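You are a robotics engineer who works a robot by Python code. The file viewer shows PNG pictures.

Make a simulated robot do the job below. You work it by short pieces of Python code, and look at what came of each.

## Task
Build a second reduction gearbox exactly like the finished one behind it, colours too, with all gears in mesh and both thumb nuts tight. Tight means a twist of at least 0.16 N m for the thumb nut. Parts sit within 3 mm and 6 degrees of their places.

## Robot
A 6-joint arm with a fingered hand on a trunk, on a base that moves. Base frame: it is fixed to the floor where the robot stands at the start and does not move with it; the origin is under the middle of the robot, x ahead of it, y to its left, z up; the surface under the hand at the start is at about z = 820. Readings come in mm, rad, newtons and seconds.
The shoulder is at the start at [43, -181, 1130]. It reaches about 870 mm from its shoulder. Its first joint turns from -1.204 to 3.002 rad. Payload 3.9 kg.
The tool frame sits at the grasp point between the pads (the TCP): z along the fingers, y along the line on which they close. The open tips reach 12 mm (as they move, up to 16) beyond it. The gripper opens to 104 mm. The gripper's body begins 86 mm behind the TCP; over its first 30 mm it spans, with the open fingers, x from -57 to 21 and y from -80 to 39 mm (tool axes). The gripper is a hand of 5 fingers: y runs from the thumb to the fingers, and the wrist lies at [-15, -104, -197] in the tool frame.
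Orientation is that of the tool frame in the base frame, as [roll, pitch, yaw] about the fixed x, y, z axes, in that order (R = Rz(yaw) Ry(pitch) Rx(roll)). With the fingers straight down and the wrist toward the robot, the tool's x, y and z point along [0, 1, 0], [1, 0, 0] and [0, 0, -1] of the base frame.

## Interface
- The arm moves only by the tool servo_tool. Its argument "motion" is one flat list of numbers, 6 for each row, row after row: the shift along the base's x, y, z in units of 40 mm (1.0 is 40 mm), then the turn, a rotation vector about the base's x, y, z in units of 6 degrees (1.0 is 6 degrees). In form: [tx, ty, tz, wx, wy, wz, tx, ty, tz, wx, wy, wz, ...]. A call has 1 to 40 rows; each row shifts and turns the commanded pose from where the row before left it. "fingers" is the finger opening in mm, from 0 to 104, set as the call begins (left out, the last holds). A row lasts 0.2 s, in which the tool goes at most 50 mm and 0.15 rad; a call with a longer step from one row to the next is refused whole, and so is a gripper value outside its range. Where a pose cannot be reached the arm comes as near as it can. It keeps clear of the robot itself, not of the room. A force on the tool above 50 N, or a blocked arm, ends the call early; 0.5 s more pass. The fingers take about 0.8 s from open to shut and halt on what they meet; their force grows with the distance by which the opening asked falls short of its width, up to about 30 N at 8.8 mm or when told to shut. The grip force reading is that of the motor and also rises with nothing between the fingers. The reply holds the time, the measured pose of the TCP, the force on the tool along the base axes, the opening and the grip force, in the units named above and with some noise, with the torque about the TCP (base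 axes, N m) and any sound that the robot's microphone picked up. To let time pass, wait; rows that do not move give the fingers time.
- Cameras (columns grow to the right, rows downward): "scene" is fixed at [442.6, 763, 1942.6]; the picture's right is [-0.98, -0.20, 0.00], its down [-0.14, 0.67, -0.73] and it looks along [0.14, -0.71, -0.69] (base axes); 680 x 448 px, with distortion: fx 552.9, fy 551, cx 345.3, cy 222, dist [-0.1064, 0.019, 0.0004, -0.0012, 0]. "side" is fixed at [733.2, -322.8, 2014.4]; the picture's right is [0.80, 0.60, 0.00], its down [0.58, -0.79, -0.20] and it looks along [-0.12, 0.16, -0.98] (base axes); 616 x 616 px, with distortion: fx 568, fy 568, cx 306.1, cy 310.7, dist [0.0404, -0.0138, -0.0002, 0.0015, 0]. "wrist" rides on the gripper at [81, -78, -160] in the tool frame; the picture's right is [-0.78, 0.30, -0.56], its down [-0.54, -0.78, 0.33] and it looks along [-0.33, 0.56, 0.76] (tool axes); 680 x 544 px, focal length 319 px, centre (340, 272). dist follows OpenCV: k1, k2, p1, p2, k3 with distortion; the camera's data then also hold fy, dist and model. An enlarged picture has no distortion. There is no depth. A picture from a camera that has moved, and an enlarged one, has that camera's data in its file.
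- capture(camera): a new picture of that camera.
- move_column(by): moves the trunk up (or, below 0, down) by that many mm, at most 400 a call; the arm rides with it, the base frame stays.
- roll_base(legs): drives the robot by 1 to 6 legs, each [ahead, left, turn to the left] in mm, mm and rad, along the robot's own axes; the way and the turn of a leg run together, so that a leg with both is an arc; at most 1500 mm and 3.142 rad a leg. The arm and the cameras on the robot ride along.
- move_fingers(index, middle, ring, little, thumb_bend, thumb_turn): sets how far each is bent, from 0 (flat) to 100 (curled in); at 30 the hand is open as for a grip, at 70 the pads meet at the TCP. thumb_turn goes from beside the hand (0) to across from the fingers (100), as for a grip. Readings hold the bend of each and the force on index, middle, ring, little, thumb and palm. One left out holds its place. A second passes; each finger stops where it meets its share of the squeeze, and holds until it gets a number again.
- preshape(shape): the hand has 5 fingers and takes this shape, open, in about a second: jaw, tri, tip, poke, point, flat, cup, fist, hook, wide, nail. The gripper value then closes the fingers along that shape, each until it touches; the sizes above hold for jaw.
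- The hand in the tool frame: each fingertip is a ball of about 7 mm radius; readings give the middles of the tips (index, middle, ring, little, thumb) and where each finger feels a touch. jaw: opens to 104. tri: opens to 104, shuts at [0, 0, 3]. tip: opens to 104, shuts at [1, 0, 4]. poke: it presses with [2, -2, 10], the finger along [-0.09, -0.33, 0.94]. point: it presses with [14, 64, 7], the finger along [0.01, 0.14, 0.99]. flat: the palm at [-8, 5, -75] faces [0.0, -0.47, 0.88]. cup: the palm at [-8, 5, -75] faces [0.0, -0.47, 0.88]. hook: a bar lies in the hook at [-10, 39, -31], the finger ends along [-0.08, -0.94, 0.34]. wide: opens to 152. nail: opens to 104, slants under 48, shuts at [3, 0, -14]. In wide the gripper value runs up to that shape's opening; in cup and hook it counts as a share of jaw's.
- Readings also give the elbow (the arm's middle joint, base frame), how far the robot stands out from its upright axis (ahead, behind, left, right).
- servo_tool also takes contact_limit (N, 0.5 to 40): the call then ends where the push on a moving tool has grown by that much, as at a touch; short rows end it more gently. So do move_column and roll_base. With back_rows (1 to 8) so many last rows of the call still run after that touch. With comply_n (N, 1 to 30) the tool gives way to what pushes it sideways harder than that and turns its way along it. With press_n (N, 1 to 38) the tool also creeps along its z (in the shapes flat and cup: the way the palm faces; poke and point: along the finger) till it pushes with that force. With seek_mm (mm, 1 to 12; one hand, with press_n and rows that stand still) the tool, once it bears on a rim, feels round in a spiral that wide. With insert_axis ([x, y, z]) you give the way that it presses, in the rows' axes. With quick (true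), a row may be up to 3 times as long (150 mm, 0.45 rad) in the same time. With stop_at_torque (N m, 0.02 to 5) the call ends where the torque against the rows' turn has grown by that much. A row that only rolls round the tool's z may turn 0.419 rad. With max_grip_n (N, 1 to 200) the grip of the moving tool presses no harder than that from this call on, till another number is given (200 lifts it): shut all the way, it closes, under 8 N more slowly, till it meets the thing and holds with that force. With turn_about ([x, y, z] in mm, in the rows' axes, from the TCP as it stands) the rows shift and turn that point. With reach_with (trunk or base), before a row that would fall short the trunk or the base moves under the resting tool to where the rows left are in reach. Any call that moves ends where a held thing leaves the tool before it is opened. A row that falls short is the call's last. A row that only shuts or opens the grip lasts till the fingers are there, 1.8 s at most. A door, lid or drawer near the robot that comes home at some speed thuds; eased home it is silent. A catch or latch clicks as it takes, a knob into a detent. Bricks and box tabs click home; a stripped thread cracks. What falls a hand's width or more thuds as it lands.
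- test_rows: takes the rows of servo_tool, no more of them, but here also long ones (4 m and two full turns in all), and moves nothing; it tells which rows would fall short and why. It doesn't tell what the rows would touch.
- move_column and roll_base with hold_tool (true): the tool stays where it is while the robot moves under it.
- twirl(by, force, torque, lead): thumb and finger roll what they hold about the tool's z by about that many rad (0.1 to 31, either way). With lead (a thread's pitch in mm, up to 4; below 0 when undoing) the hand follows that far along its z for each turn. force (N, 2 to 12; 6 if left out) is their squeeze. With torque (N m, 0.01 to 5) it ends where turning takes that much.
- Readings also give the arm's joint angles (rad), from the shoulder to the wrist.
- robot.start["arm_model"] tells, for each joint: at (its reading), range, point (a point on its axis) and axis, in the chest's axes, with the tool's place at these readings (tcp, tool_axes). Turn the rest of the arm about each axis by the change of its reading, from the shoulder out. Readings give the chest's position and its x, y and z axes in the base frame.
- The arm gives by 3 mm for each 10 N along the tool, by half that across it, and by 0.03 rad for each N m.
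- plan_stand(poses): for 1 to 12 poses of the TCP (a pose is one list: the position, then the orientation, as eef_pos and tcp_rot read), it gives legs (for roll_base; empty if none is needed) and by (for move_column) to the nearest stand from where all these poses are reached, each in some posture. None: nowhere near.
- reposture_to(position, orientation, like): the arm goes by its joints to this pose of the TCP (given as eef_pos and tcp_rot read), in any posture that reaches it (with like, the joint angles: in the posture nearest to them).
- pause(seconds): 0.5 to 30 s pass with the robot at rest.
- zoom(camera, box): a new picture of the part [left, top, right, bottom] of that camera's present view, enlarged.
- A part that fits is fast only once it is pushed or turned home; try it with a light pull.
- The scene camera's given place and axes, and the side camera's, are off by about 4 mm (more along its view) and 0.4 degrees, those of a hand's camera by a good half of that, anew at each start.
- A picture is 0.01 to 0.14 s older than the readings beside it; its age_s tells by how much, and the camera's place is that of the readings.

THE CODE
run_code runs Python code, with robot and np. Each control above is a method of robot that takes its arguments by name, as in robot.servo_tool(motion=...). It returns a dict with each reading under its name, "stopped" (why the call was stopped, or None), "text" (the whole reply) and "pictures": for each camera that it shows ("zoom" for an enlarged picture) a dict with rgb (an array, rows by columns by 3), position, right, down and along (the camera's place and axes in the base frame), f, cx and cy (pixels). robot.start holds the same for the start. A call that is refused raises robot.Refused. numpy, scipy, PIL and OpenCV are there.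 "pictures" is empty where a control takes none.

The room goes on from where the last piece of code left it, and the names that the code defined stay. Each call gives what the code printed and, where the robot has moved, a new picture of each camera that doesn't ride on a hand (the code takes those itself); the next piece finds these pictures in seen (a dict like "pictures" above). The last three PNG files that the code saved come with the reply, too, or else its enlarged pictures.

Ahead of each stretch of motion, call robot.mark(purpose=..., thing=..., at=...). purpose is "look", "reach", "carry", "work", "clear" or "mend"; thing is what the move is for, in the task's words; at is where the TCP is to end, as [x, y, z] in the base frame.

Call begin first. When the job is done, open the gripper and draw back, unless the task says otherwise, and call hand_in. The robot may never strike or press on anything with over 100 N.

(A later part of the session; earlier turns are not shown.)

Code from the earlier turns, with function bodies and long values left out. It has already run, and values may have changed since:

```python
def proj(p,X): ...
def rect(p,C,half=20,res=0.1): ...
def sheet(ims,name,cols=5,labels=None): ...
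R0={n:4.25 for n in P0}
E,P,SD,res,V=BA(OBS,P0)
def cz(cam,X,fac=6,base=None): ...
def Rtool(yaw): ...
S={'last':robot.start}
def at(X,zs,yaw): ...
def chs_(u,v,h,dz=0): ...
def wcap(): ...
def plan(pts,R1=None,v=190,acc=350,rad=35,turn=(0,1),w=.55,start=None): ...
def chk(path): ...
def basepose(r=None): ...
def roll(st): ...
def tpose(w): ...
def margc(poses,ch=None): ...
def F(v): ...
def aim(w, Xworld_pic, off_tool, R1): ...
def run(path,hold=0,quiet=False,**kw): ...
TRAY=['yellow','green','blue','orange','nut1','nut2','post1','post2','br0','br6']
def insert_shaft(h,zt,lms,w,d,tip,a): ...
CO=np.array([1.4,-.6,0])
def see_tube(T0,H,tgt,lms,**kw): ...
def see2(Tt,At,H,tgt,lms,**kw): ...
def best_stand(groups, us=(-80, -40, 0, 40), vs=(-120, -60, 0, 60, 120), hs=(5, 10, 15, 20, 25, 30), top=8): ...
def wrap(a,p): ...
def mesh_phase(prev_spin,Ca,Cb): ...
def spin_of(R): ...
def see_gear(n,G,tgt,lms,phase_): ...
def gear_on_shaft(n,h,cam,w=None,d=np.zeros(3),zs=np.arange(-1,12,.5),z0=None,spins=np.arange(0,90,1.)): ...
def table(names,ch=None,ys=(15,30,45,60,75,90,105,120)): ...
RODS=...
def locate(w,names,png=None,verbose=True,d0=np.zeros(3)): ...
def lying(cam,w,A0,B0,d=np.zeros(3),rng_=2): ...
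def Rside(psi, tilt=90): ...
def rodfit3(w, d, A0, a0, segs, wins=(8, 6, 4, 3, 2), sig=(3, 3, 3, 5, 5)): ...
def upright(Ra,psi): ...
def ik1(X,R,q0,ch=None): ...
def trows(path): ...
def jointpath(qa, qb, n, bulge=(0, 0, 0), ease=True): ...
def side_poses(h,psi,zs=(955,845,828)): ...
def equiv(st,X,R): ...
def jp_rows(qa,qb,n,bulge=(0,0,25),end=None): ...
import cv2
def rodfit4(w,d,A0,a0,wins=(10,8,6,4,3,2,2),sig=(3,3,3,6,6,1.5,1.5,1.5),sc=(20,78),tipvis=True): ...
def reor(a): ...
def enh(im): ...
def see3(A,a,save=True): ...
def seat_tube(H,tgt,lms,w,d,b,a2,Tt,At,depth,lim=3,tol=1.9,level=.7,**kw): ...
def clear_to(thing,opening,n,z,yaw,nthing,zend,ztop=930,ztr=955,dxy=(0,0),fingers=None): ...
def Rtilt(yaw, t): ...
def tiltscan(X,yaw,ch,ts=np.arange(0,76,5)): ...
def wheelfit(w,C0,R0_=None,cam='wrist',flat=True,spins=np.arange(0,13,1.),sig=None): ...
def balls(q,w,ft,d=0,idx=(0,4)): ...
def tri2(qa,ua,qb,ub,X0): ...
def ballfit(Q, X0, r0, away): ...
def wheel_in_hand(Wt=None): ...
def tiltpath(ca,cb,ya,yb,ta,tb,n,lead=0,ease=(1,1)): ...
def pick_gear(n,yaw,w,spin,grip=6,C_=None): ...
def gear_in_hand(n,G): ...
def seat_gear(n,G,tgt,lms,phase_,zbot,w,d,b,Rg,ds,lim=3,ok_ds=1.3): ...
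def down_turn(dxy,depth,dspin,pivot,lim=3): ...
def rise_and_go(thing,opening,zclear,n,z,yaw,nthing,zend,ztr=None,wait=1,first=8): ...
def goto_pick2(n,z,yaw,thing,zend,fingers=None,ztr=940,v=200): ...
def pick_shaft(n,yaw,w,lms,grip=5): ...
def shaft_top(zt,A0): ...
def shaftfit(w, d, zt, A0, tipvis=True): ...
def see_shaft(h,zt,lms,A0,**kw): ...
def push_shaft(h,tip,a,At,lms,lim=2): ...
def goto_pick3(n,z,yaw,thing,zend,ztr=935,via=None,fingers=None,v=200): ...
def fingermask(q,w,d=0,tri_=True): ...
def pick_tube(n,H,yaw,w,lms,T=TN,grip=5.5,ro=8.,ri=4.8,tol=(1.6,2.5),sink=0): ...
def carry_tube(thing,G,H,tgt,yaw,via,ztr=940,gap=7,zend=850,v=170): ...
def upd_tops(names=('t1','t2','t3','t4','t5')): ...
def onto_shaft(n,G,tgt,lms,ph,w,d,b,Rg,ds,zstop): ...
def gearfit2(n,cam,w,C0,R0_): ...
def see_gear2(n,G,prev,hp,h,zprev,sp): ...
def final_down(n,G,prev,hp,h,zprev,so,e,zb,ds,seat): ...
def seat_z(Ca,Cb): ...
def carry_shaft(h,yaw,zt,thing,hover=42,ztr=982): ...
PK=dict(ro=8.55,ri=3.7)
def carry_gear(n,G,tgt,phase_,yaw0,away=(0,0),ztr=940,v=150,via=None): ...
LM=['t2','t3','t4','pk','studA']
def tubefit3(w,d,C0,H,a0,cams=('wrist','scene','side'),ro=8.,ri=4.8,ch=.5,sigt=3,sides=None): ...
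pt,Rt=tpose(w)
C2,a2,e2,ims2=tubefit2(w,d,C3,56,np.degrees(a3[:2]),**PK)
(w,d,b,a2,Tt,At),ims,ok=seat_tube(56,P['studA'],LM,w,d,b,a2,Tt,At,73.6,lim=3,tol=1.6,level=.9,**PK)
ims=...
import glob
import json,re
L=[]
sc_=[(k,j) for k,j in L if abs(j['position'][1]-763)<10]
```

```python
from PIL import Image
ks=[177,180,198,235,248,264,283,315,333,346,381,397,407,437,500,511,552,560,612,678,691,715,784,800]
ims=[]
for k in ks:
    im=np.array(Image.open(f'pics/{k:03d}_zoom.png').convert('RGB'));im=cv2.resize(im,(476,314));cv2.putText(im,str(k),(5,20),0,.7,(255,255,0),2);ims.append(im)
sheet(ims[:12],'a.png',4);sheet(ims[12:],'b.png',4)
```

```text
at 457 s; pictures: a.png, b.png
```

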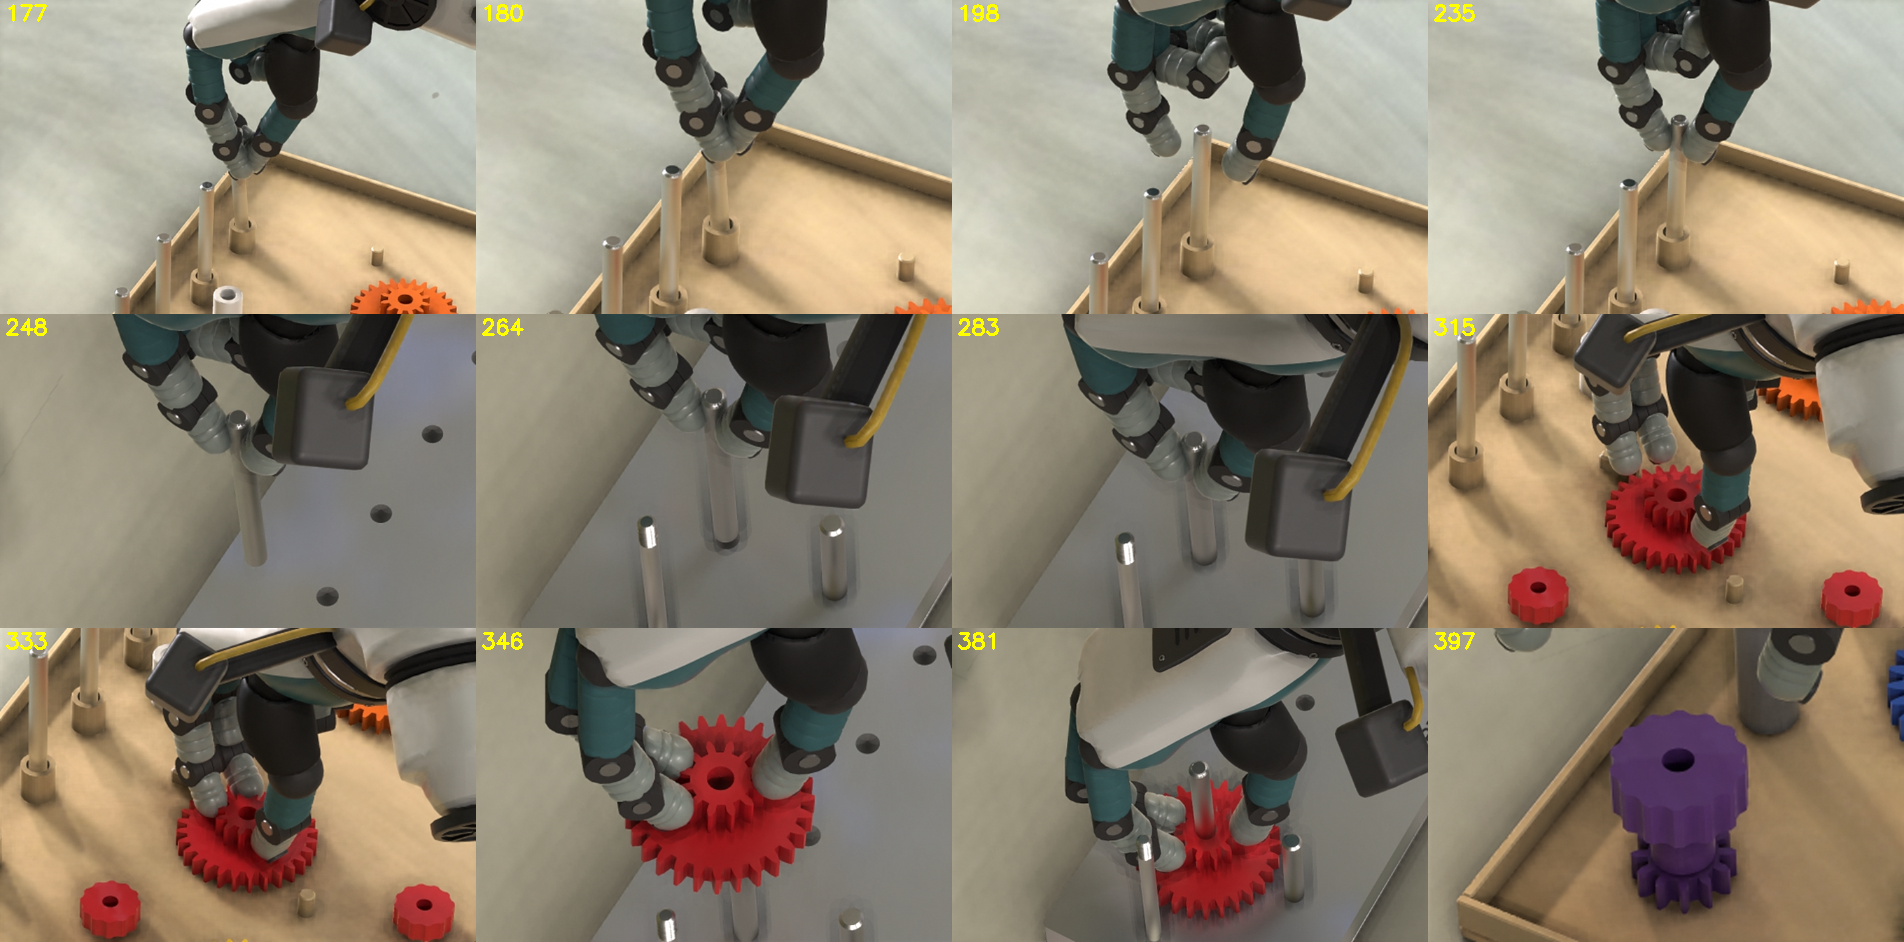

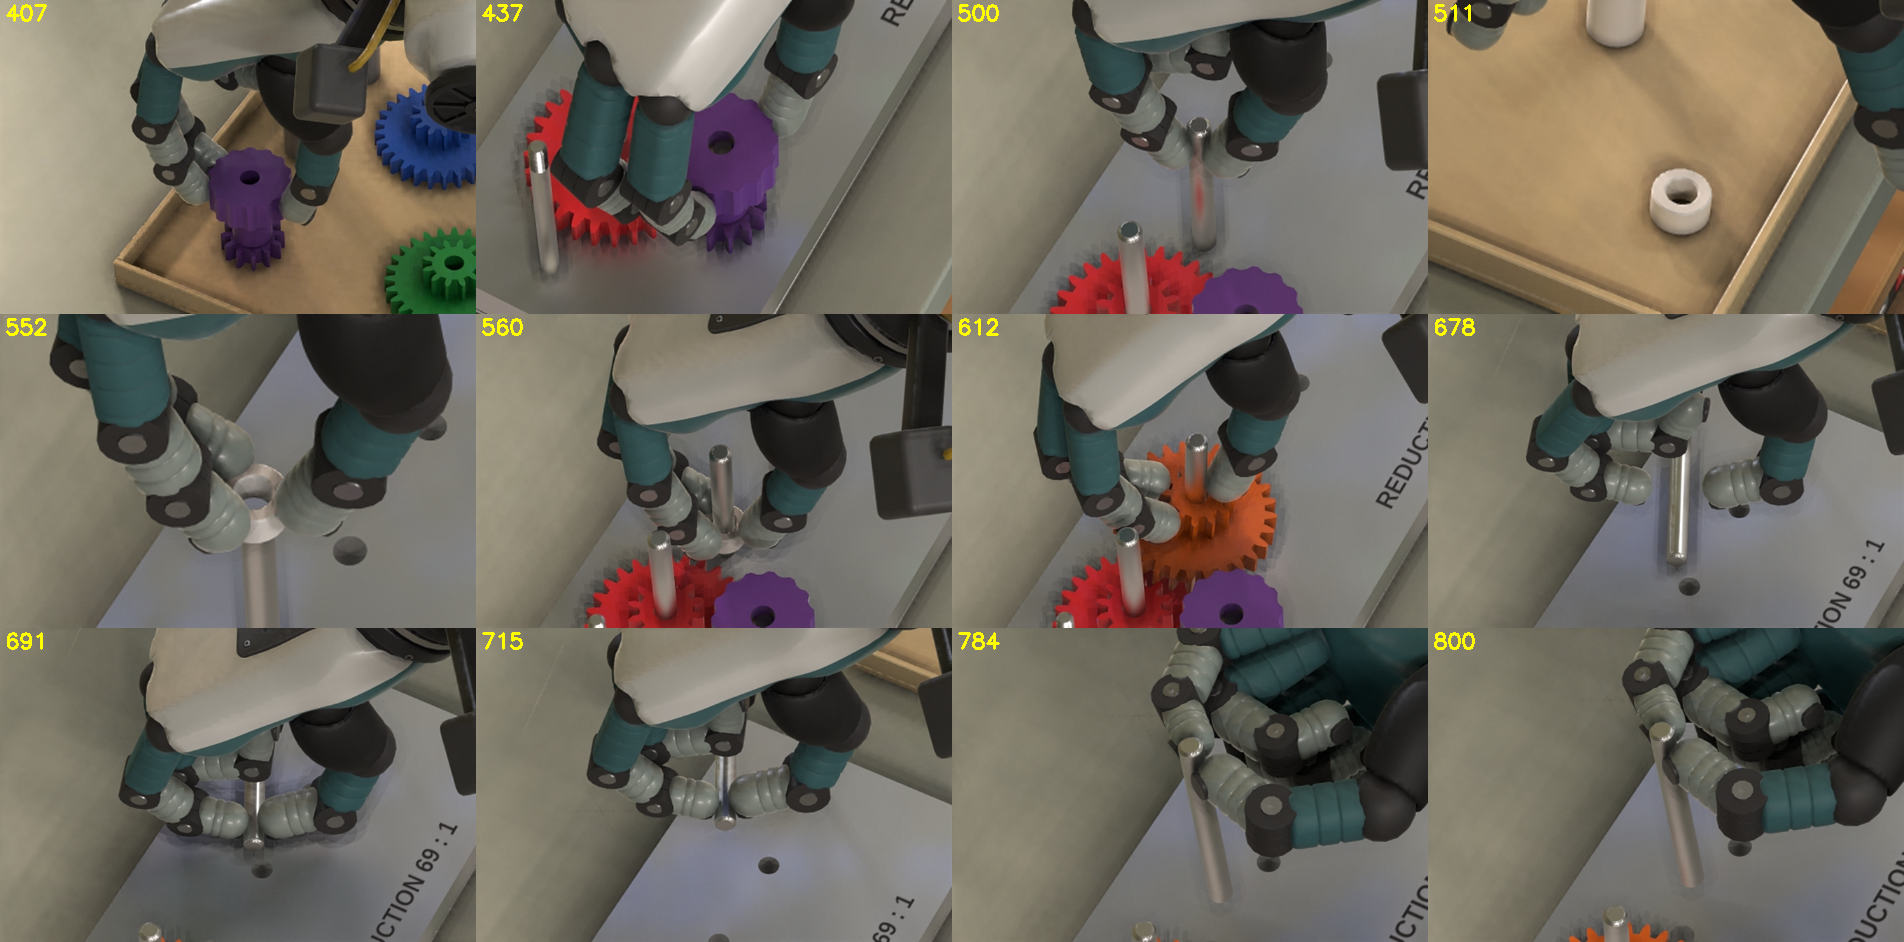

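```python
qs=cz('side',P['br']+[30,-8,0],3.6)
def gridrect(q,C,half,res,z):
    im=rect(q,np.r_[C[:2],z],half,res).copy();n=im.shape[0]
    for x in range(int(C[0]-half)//20*20+20,int(C[0]+half),20):
        i=int((C[0]+half-x)/res);cv2.line(im,(0,i),(n,i),(255,255,255),1);cv2.putText(im,str(x),(2,i-2),0,.4,(0,0,255),1)
    for y in range(int(C[1]-half)//20*20+20,int(C[1]+half),20):
        j=int((C[1]+half-y)/res);cv2.line(im,(j,0),(j,n),(255,255,255),1);cv2.putText(im,str(y),(j+2,12),0,.4,(0,0,255),1)
    return im
Image.fromarray(gridrect(qs,P['br']+[30,-8,0],165,.25,837)).save('a.png')
# wall and bridge edges, across the bridge
ub=(P['br6']-P['br0']);ub[2]=0;ub/=np.linalg.norm(ub);nb=np.array([ub[1],-ub[0],0])
from scipy.ndimage import map_coordinates
for cam in('side','scene'):
    q=cz(cam,P['br'],6)
    for z in(833.1,839):
        s=np.arange(-40,20,.25);X=P['br']*[1,1,0]+[0,0,z]+s[:,None,None]*nb+np.linspace(10,30,21)[None,:,None]*ub;uv=proj(q,X)
        g=np.stack([map_coordinates(q['rgb'][...,c].astype(float),[uv[...,1],uv[...,0]],order=1).mean(1) for c in range(3)],1)
        e=np.linalg.norm(np.gradient(g,axis=0),axis=1);pk_=[(s[i],int(e[i])) for i in range(1,len(s)-1) if e[i]>e[i-1] and e[i]>=e[i+1] and e[i]>5];print(cam,z,pk_)
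w=wcap();pt,Rt=tpose(w)
sheet([cz('scene',pt-d+[0,0,22],12)['rgb'],cz('wrist',pt+[0,0,18],2.5,w)['rgb']],'b.png',2)
```

```text
side 833.1 [(np.float64(-39.5), 7), (np.float64(-38.75), 5), (np.float64(-34.75), 5), (np.float64(-33.5), 5), (np.float64(-32.0), 5), (np.float64(-28.75), 6), (np.float64(-28.0), 59), (np.float64(-25.75), 64), (np.float64(-25.0), 78), (np.float64(-23.75), 12), (np.float64(-22.75), 52), (np.float64(-22.0), 5), (np.float64(-19.0), 6), (np.float64(-15.0), 7), (np.float64(-12.0), 10), (np.float64(-11.0), 38), (np.float64(11.0), 18), (np.float64(11.75), 5), (np.float64(12.75), 21)]
side 839 [(np.float64(-38.75), 21), (np.float64(-38.0), 7), (np.float64(-37.25), 5), (np.float64(-33.25), 5), (np.float64(-32.0), 5), (np.float64(-30.5), 5), (np.float64(-27.25), 6), (np.float64(-26.5), 62), (np.float64(-24.25), 66), (np.float64(-23.5), 82), (np.float64(-22.5), 12), (np.float64(-21.5), 52), (np.float64(-20.5), 5), (np.float64(-17.75), 6), (np.float64(-13.5), 6), (np.float64(-10.5), 9), (np.float64(-9.75), 33), (np.float64(12.25), 18), (np.float64(13.0), 5), (np.float64(14.0), 22), (np.float64(17.5), 5)]
scene 833.1 [(np.float64(-30.25), 14), (np.float64(-26.75), 28), (np.float64(-25.0), 15), (np.float64(-24.0), 73), (np.float64(-21.75), 5), (np.float64(-13.0), 8), (np.float64(-11.0), 30), (np.float64(11.0), 17)]
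scene 839 [(np.float64(-31.75), 14), (np.float64(-28.25), 29), (np.float64(-26.5), 15), (np.float64(-25.5), 71), (np.float64(-23.25), 5), (np.float64(-14.75), 8), (np.float64(-12.5), 29), (np.float64(9.25), 18)]
at 457 s; pictures: a.png, b.png
```

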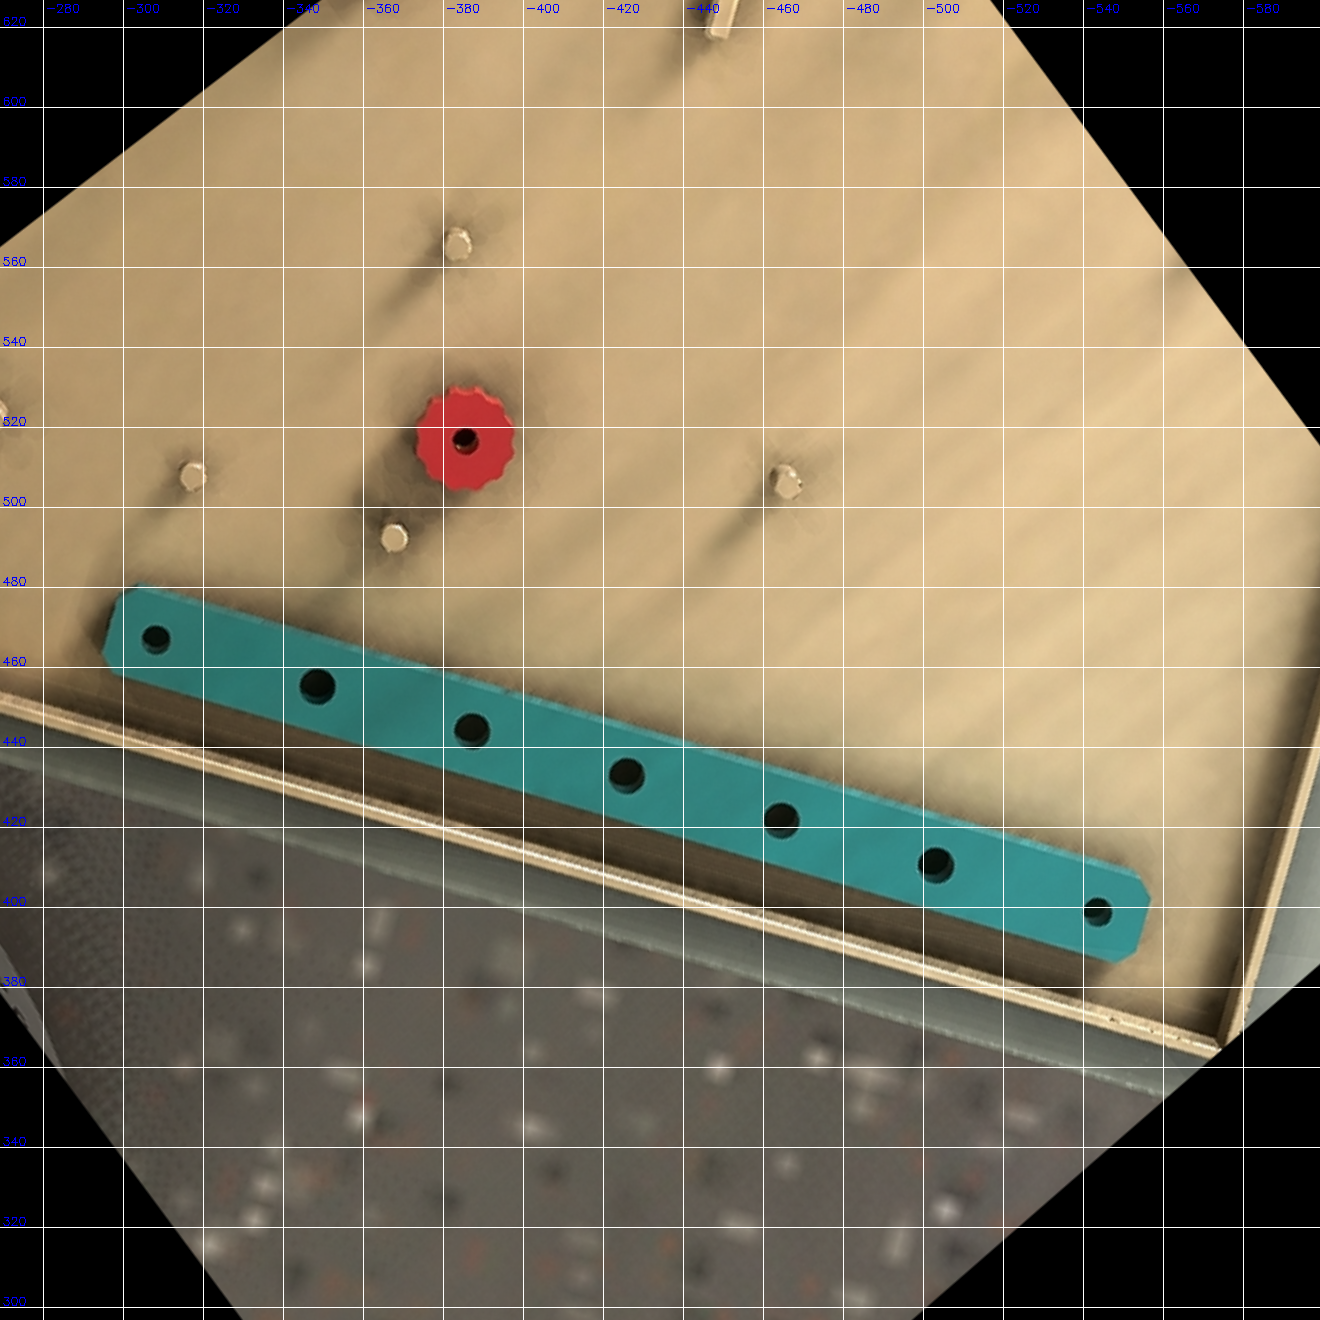

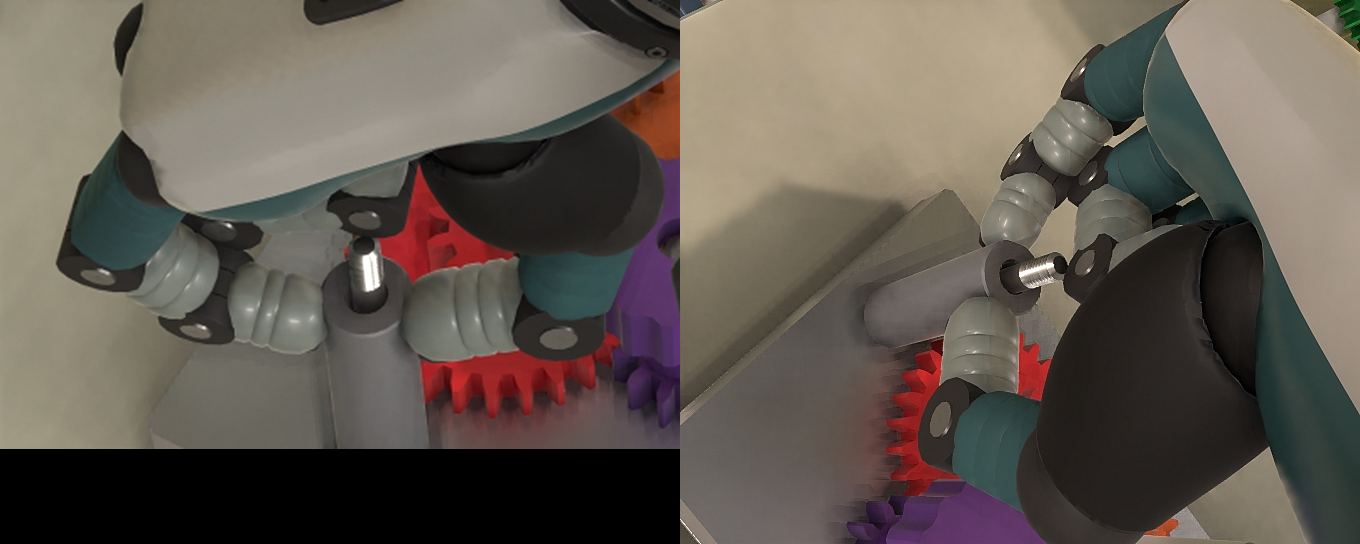

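```python
B0=P['br'].copy()
def bp(al,no,z):return np.r_[(B0+al*ub+no*nb)[:2],z]
poses=[(bp(2,28,900),84),(bp(2,28,843),84),(bp(6,70,838),88),(bp(5,42,818),85),(bp(5,42,818),93),(bp(5,42,900),90),(bp(5,42,950),85)]
for h in(5,0,-5,-10,-15,-20,-25):
    print(h,margc(poses,chs_(5,0,h)),'| nut2',[round(float(margc(at(P['nut2'],(818,900),y),chs_(5,0,h)).min()),2) for y in(30,45,60,75,90)],'nut1',[round(float(margc(at(P['nut1'],(818,900),y),chs_(5,0,h)).min()),2) for y in(30,45,60,75,90)])
for h in(15,20,25,30,35,40):
    print(h,'h3',margc(at(P['h3'],(888,910,945),74),chs_(5,0,h)),'studB',[round(float(margc(at(P['studB'],(895,940),y),chs_(5,0,h)).min()),2) for y in(30,45,60,75,90,105,120)],'studA',[round(float(margc(at(P['studA'],(895,940),y),chs_(5,0,h)).min()),2) for y in(45,60,75,90,105,120,135)])
print(basepose(),S['off'],S['offt'])
```

```text
5 [0.19 0.31 0.34 0.35 0.32 0.22 0.1 ] | nut2 [0.42, 0.4, 0.38, 0.35, 0.33] nut1 [0.18, 0.24, 0.28, 0.28, 0.25]
0 [0.29 0.38 0.38 0.39 0.37 0.31 0.25] | nut2 [0.42, 0.43, 0.43, 0.41, 0.39] nut1 [0.09, 0.18, 0.22, 0.24, 0.2]
-5 [0.36 0.42 0.4  0.41 0.39 0.38 0.33] | nut2 [0.4, 0.42, 0.44, 0.45, 0.42] nut1 [-0.1, 0.09, 0.15, 0.17, 0.12]
-10 [0.42 0.45 0.39 0.42 0.4  0.43 0.39] | nut2 [0.36, 0.39, 0.42, 0.45, 0.41] nut1 [-0.1, -0.1, -0.1, 0.0, -0.1]
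-15 [0.45 0.46 0.38 0.42 0.39 0.46 0.44] | nut2 [0.26, 0.3, 0.36, 0.42, 0.39] nut1 [-0.1, -0.1, -0.1, -0.1, -0.1]
-20 [0.48 0.45 0.35 0.4  0.37 0.45 0.47] | nut2 [0.18, 0.21, 0.26, 0.32, 0.36] nut1 [-0.1, -0.1, -0.1, -0.1, -0.1]
-25 [0.41 0.41 0.31 0.37 0.34 0.42 0.4 ] | nut2 [0.09, 0.12, 0.17, 0.23, 0.29] nut1 [-0.1, -0.1, -0.1, -0.1, -0.1]
15 h3 [0.06 0.05 0.04] studB [0.15, 0.15, 0.17, 0.21, 0.27, 0.35, 0.43] studA [-0.1, -0.1, -0.1, -0.1, 0.01, 0.05, 0.08]
20 h3 [0.14 0.13 0.12] studB [0.24, 0.25, 0.27, 0.32, 0.39, 0.43, 0.42] studA [-0.1, -0.1, 0.04, 0.06, 0.09, 0.13, 0.18]
25 h3 [0.23 0.22 0.21] studB [0.21, 0.32, 0.38, 0.44, 0.42, 0.4, 0.38] studA [-0.1, -0.1, 0.11, 0.13, 0.17, 0.21, 0.26]
30 h3 [0.32 0.31 0.31] studB [0.14, 0.25, 0.34, 0.41, 0.38, 0.35, 0.33] studA [-0.1, 0.14, 0.19, 0.21, 0.25, 0.3, 0.31]
35 h3 [0.42 0.42 0.42] studB [0.08, 0.18, 0.28, 0.36, 0.32, 0.29, 0.26] studA [0.05, 0.21, 0.27, 0.3, 0.35, 0.37, 0.35]
40 h3 [0.45 0.46 0.4 ] studB [0.0, 0.11, 0.23, 0.29, 0.24, 0.19, 0.14] studA [0.17, 0.26, 0.32, 0.36, 0.39, 0.4, 0.38]
(array([ 5.1 , -0.57]), np.float64(0.5568599846998252)) [-2.81  3.24  1.73] [0 1 0]
at 457 s; pictures: none, as the robot has not moved
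```

```python
c,Rc=S['cmd'];sh=-2.2*Rc.apply([1,0,0])
robot.mark(purpose='clear',thing='post',at=F(c+[0,0,50]))
path=[(c+sh*.3,Rc),(c+sh+[0,0,2],Rc)]+[(c+sh+[0,0,z],Rc) for z in(10,26,48)]
r=run(path,fingers=30);print(r['finger forces'])
stB=(5,0,-3);X,Rr=equiv(stB,bp(2,28,945),Rtool(82));print(X,Rr.as_euler('xyz',degrees=True))
c,Rc=S['cmd'];path=plan([np.r_[c[:2]+[-4,-14],958],X+[0,0,8]],Rr,rad=20,turn=(.1,.95));assert chk(path)
robot.mark(purpose='reach',thing='bridge',at=F(bp(2,28,845)))
r=run(path,fingers=72);print(r['fingertips'])
r=roll(stB);print(r['fingertips'])
```

```text
pos [672.  174.5 926.1] err [-1.49  0.58 -0.56] [ 0.29  0.09 -0.16] F [0.7, 0.1, -0.7] T [-0.01, 0.02, -0.03] gap 30.6 grip 0.0 stop None
[0.1, 0.0, 0.0, 0.0, 0.0, 0.0]
[624.32 -93.4  945.  ] [180.     0.   116.91]
err 0.000 sm 0.27 mg 0.27 dq 0.16 elz 1013 q [ 0.11  0.73  1.91  0.58 -1.3   0.32]
pos [624.3 -95.4 951.6] err [-0.02 -2.   -1.4 ] [-0.07  0.   -0.2 ] F [-0.6, -0.6, 0.0] T [-0.02, 0.0, 0.01] gap 72.8 grip 0.0 stop None
[[0.1, 42.8, 3.9], [-9.1, -4.2, -47.8], [-25.2, -8.0, -56.2], [-37.1, -8.6, -62.2], [0.0, -44.0, 3.0]]
rolled (array([ 4.12, -0.15]), np.float64(-0.03939337506005483)) [8.2, 3.4, -0.045] want [ 4.81 -1.38] -0.052 tcp [463.3, -423.9, 950.7] [179.97   0.17  82.56] None 72.8 0.0
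[[0.1, 42.8, 3.9], [-9.1, -4.2, -47.8], [-25.2, -8.0, -56.2], [-37.1, -8.6, -62.2], [0.0, -44.0, 3.0]]
at 464 s; pictures: scene, side
```

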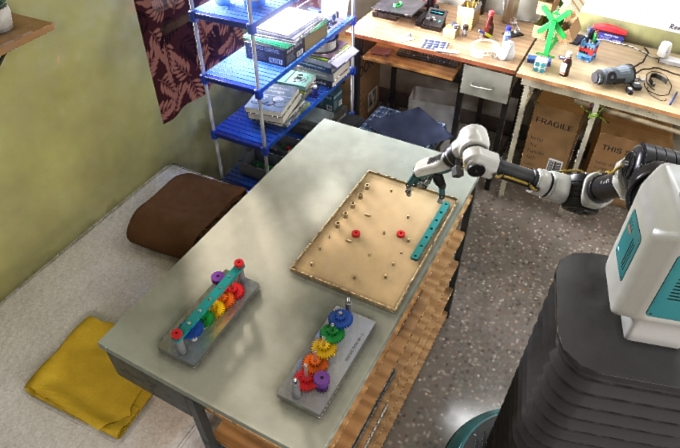

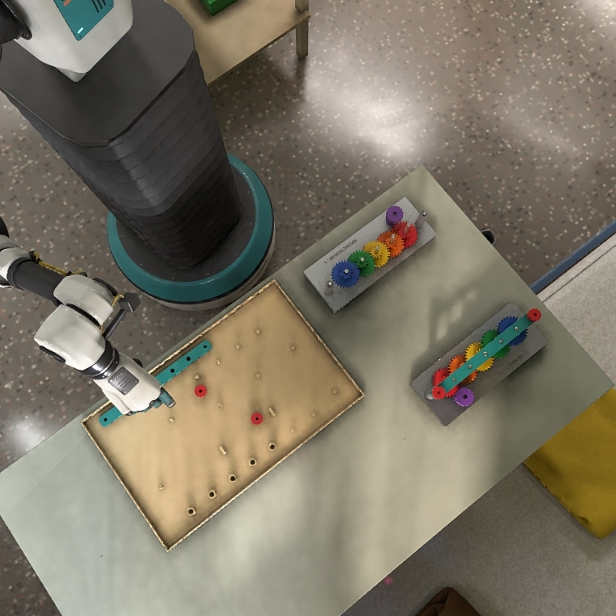

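```python
w=wcap();pt,Rt=tpose(w)
sheet([cz('scene',P['h3']+[0,0,35],4.2)['rgb'],cz('side',P['h3']+[0,0,35],3.8)['rgb'],cz('scene',pt+[0,0,10],10)['rgb'],w['rgb']],'a.png',2)
print(RODS,R0,CO)
```

```text
{'s2': (4, 2.75, 1.25), 's3': (4, 2.75, 1.25), 's4': (4, 2.75, 1.25), 'stub': (4, 3.1, 0.9), 'studA': (3, 2.1, 0.9), 'studB': (3, 2.1, 0.9), 't1': (4, 2.75, 1.25), 't2': (4, 2.75, 1.25), 't3': (4, 2.75, 1.25), 't4': (4, 2.75, 1.25), 't5': (4, 2.75, 1.25)} {'green': 4.25, 'blue': 4.25, 'yellow': 4.25, 'red': 4.25, 'orange': 4.25, 'purple': 4.25, 'post1': 3.48, 'post2': 3.48, 'nut1': 3.33, 'nut2': 3.33, 'sp4': 4.7, 'sp1': 4.7, 'sp2': 4.7, 'sp3': 4.7, 'br0': 3.68, 'br6': 3.68, 'h1': 4.12, 'h2': 4.12, 'h3': 4.12, 'h4': 4.12, 'h5': 4.12, 'mnutA': 3.3, 'mnutB': 3.3, 'mpurple': 4.25, 's1': 2.5, 's2': 2.5, 's3': 2.5, 's4': 2.5, 'pk': 4.27} [ 1.4 -0.6  0. ]
at 464 s; pictures: a.png
```

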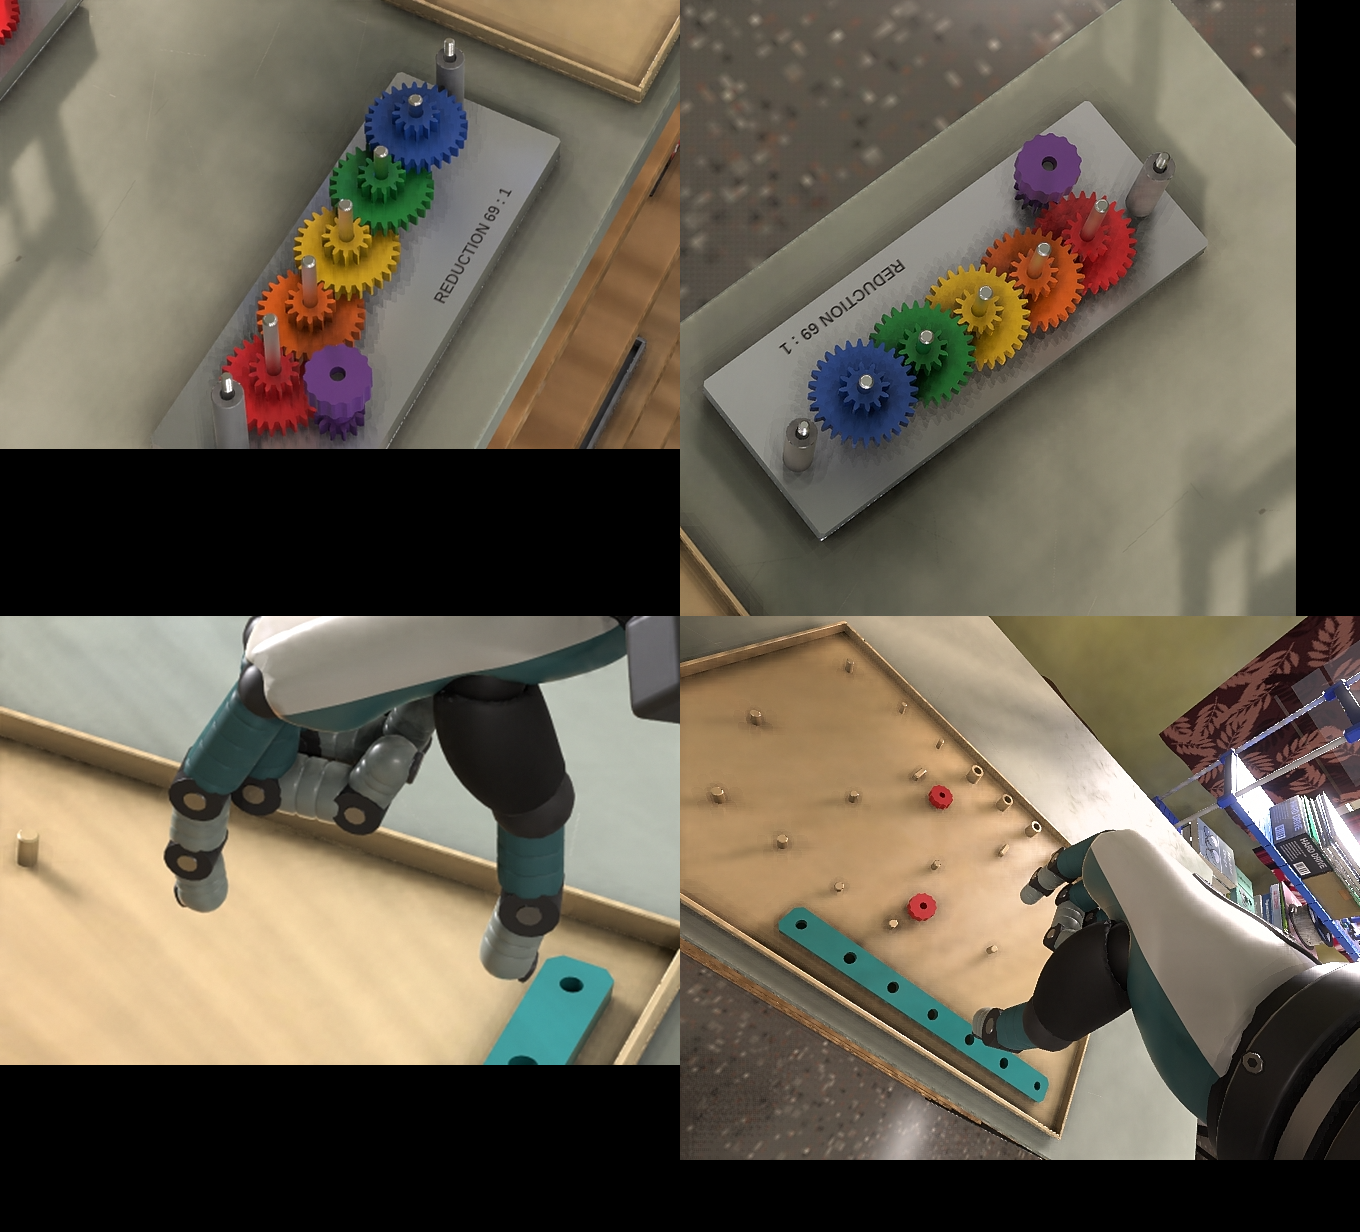

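```python
d=locate(w,TRAY)
TH=np.array(S['last']['fingertips'][4])+CO
R1=Rtool(82);g=aim(w,bp(-4,-15.5,839.7)+d,TH,R1);print(g,S['cmd'][0])
path=plan([g+[0,0,45],g+[0,0,20]],R1,v=150,acc=300,rad=20);assert chk(path)
r=run(path,hold=1)
w=wcap();d=locate(w,TRAY);pt,Rt=tpose(w);X=pt+Rt.apply(TH)-d-B0;print('thumb',X@ub,X@nb,X[2]+B0[2])
sheet([cz('scene',pt-d,8)['rgb'],w['rgb']],'a.png',2)
```

```text
locate [-0.58  0.23  2.04] ['nut1', 'nut2', 'br0', 'br6'] res [-0.03  0.2   0.01  0.02  0.26 -0.1  -0.16 -0.06]
[ 457.67 -432.61  842.  ] [ 463.3 -423.9  950.7]
err 0.000 sm 0.28 mg 0.61 dq 0.06 elz 1026 q [ 0.05  0.6   1.73  0.48 -1.1   0.21]
pos [ 459.2 -431.2  863.3] err [1.53 1.41 1.3 ] [0.06 0.03 0.1 ] F [-0.5, -0.2, -0.5] T [0.0, 0.03, 0.03] gap 72.8 grip 0.0 stop None
locate [-0.75  0.2  -0.01] ['nut1', 'nut2', 'br0', 'br6'] res [-0.01  0.15  0.    0.02  0.16 -0.09 -0.14 -0.05]
thumb -2.212738869265627 -15.57016531652816 860.3020374529809
at 466 s; pictures: scene, side, a.png
```

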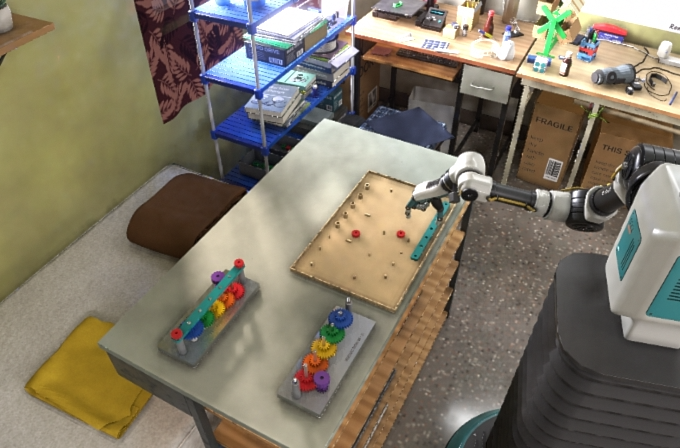

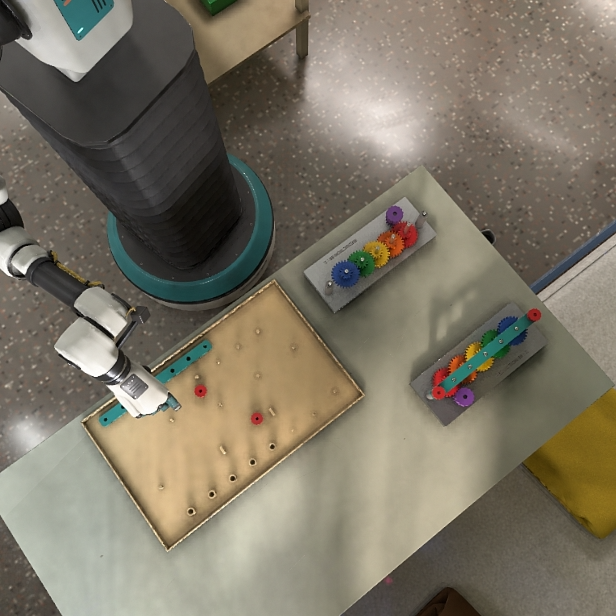

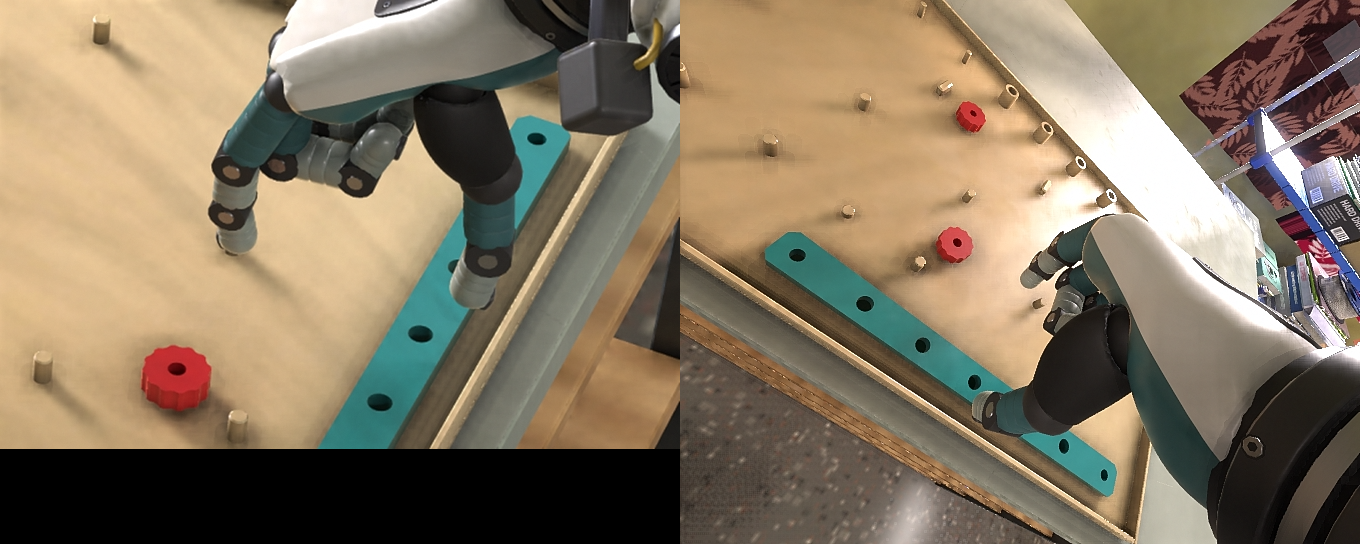

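```python
c,Rc=S['cmd'];th0=pt+Rt.apply(TH)-d   # true thumb place now
def thumbpose(X,yaw):
    R=Rtool(yaw);return (c+(X-th0)+Rc.apply(TH)-R.apply(TH),R)
way=[(bp(-2.8,-15.6,855.5),82),(bp(-3.4,-15.7,850.5),82),(bp(-3.8,-15.8,845.5),82),(bp(-4,-15.8,841.5),82),(bp(-4,-15,839.4),82),(bp(-4,-12.5,838),82.3),(bp(-4,-8.5,836.8),83)]
for k,no in enumerate(np.linspace(-3.7,25,7)):way.append((bp(-4+k/6,no,835.6 if k==0 else 835.2),83.8+k*.9))
path=[thumbpose(*a) for a in way];assert chk(path)
robot.mark(purpose='work',thing='bridge',at=F(path[-1][0]))
r=run(path,contact_limit=6);print(r['finger forces'],r.get('touch'))
w=wcap();pt,Rt=tpose(w);d=locate(w,['nut1','nut2'])
sheet([cz('scene',pt-d,6)['rgb'],w['rgb'],cz('side',pt-d,4)['rgb']],'a.png',2)
```

```text
err 0.000 sm 0.38 mg 0.80 dq 0.03 elz 1020 q [ 0.21  0.53  1.48  0.57 -1.06 -0.08]
pos [ 481.  -438.1  839. ] err [-16.02   0.97   2.1 ] [ 0.14  0.54 -3.26] F [-1.2, -0.1, 0.0] T [0.01, 0.0, 0.0] gap 72.9 grip 0.0 stop stopped in row 12: the force on the tool changed by as much as was asked; the commanded pose now lies on the row's line, as far along as the tool got
[0.0, 0.0, 0.0, 0.1, 0.0, 0.0] None
locate [-0.06  0.7   1.34] ['nut1', 'nut2'] res [-0.01  0.05  0.01 -0.05]
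at 469 s; pictures: scene, side, a.png
```

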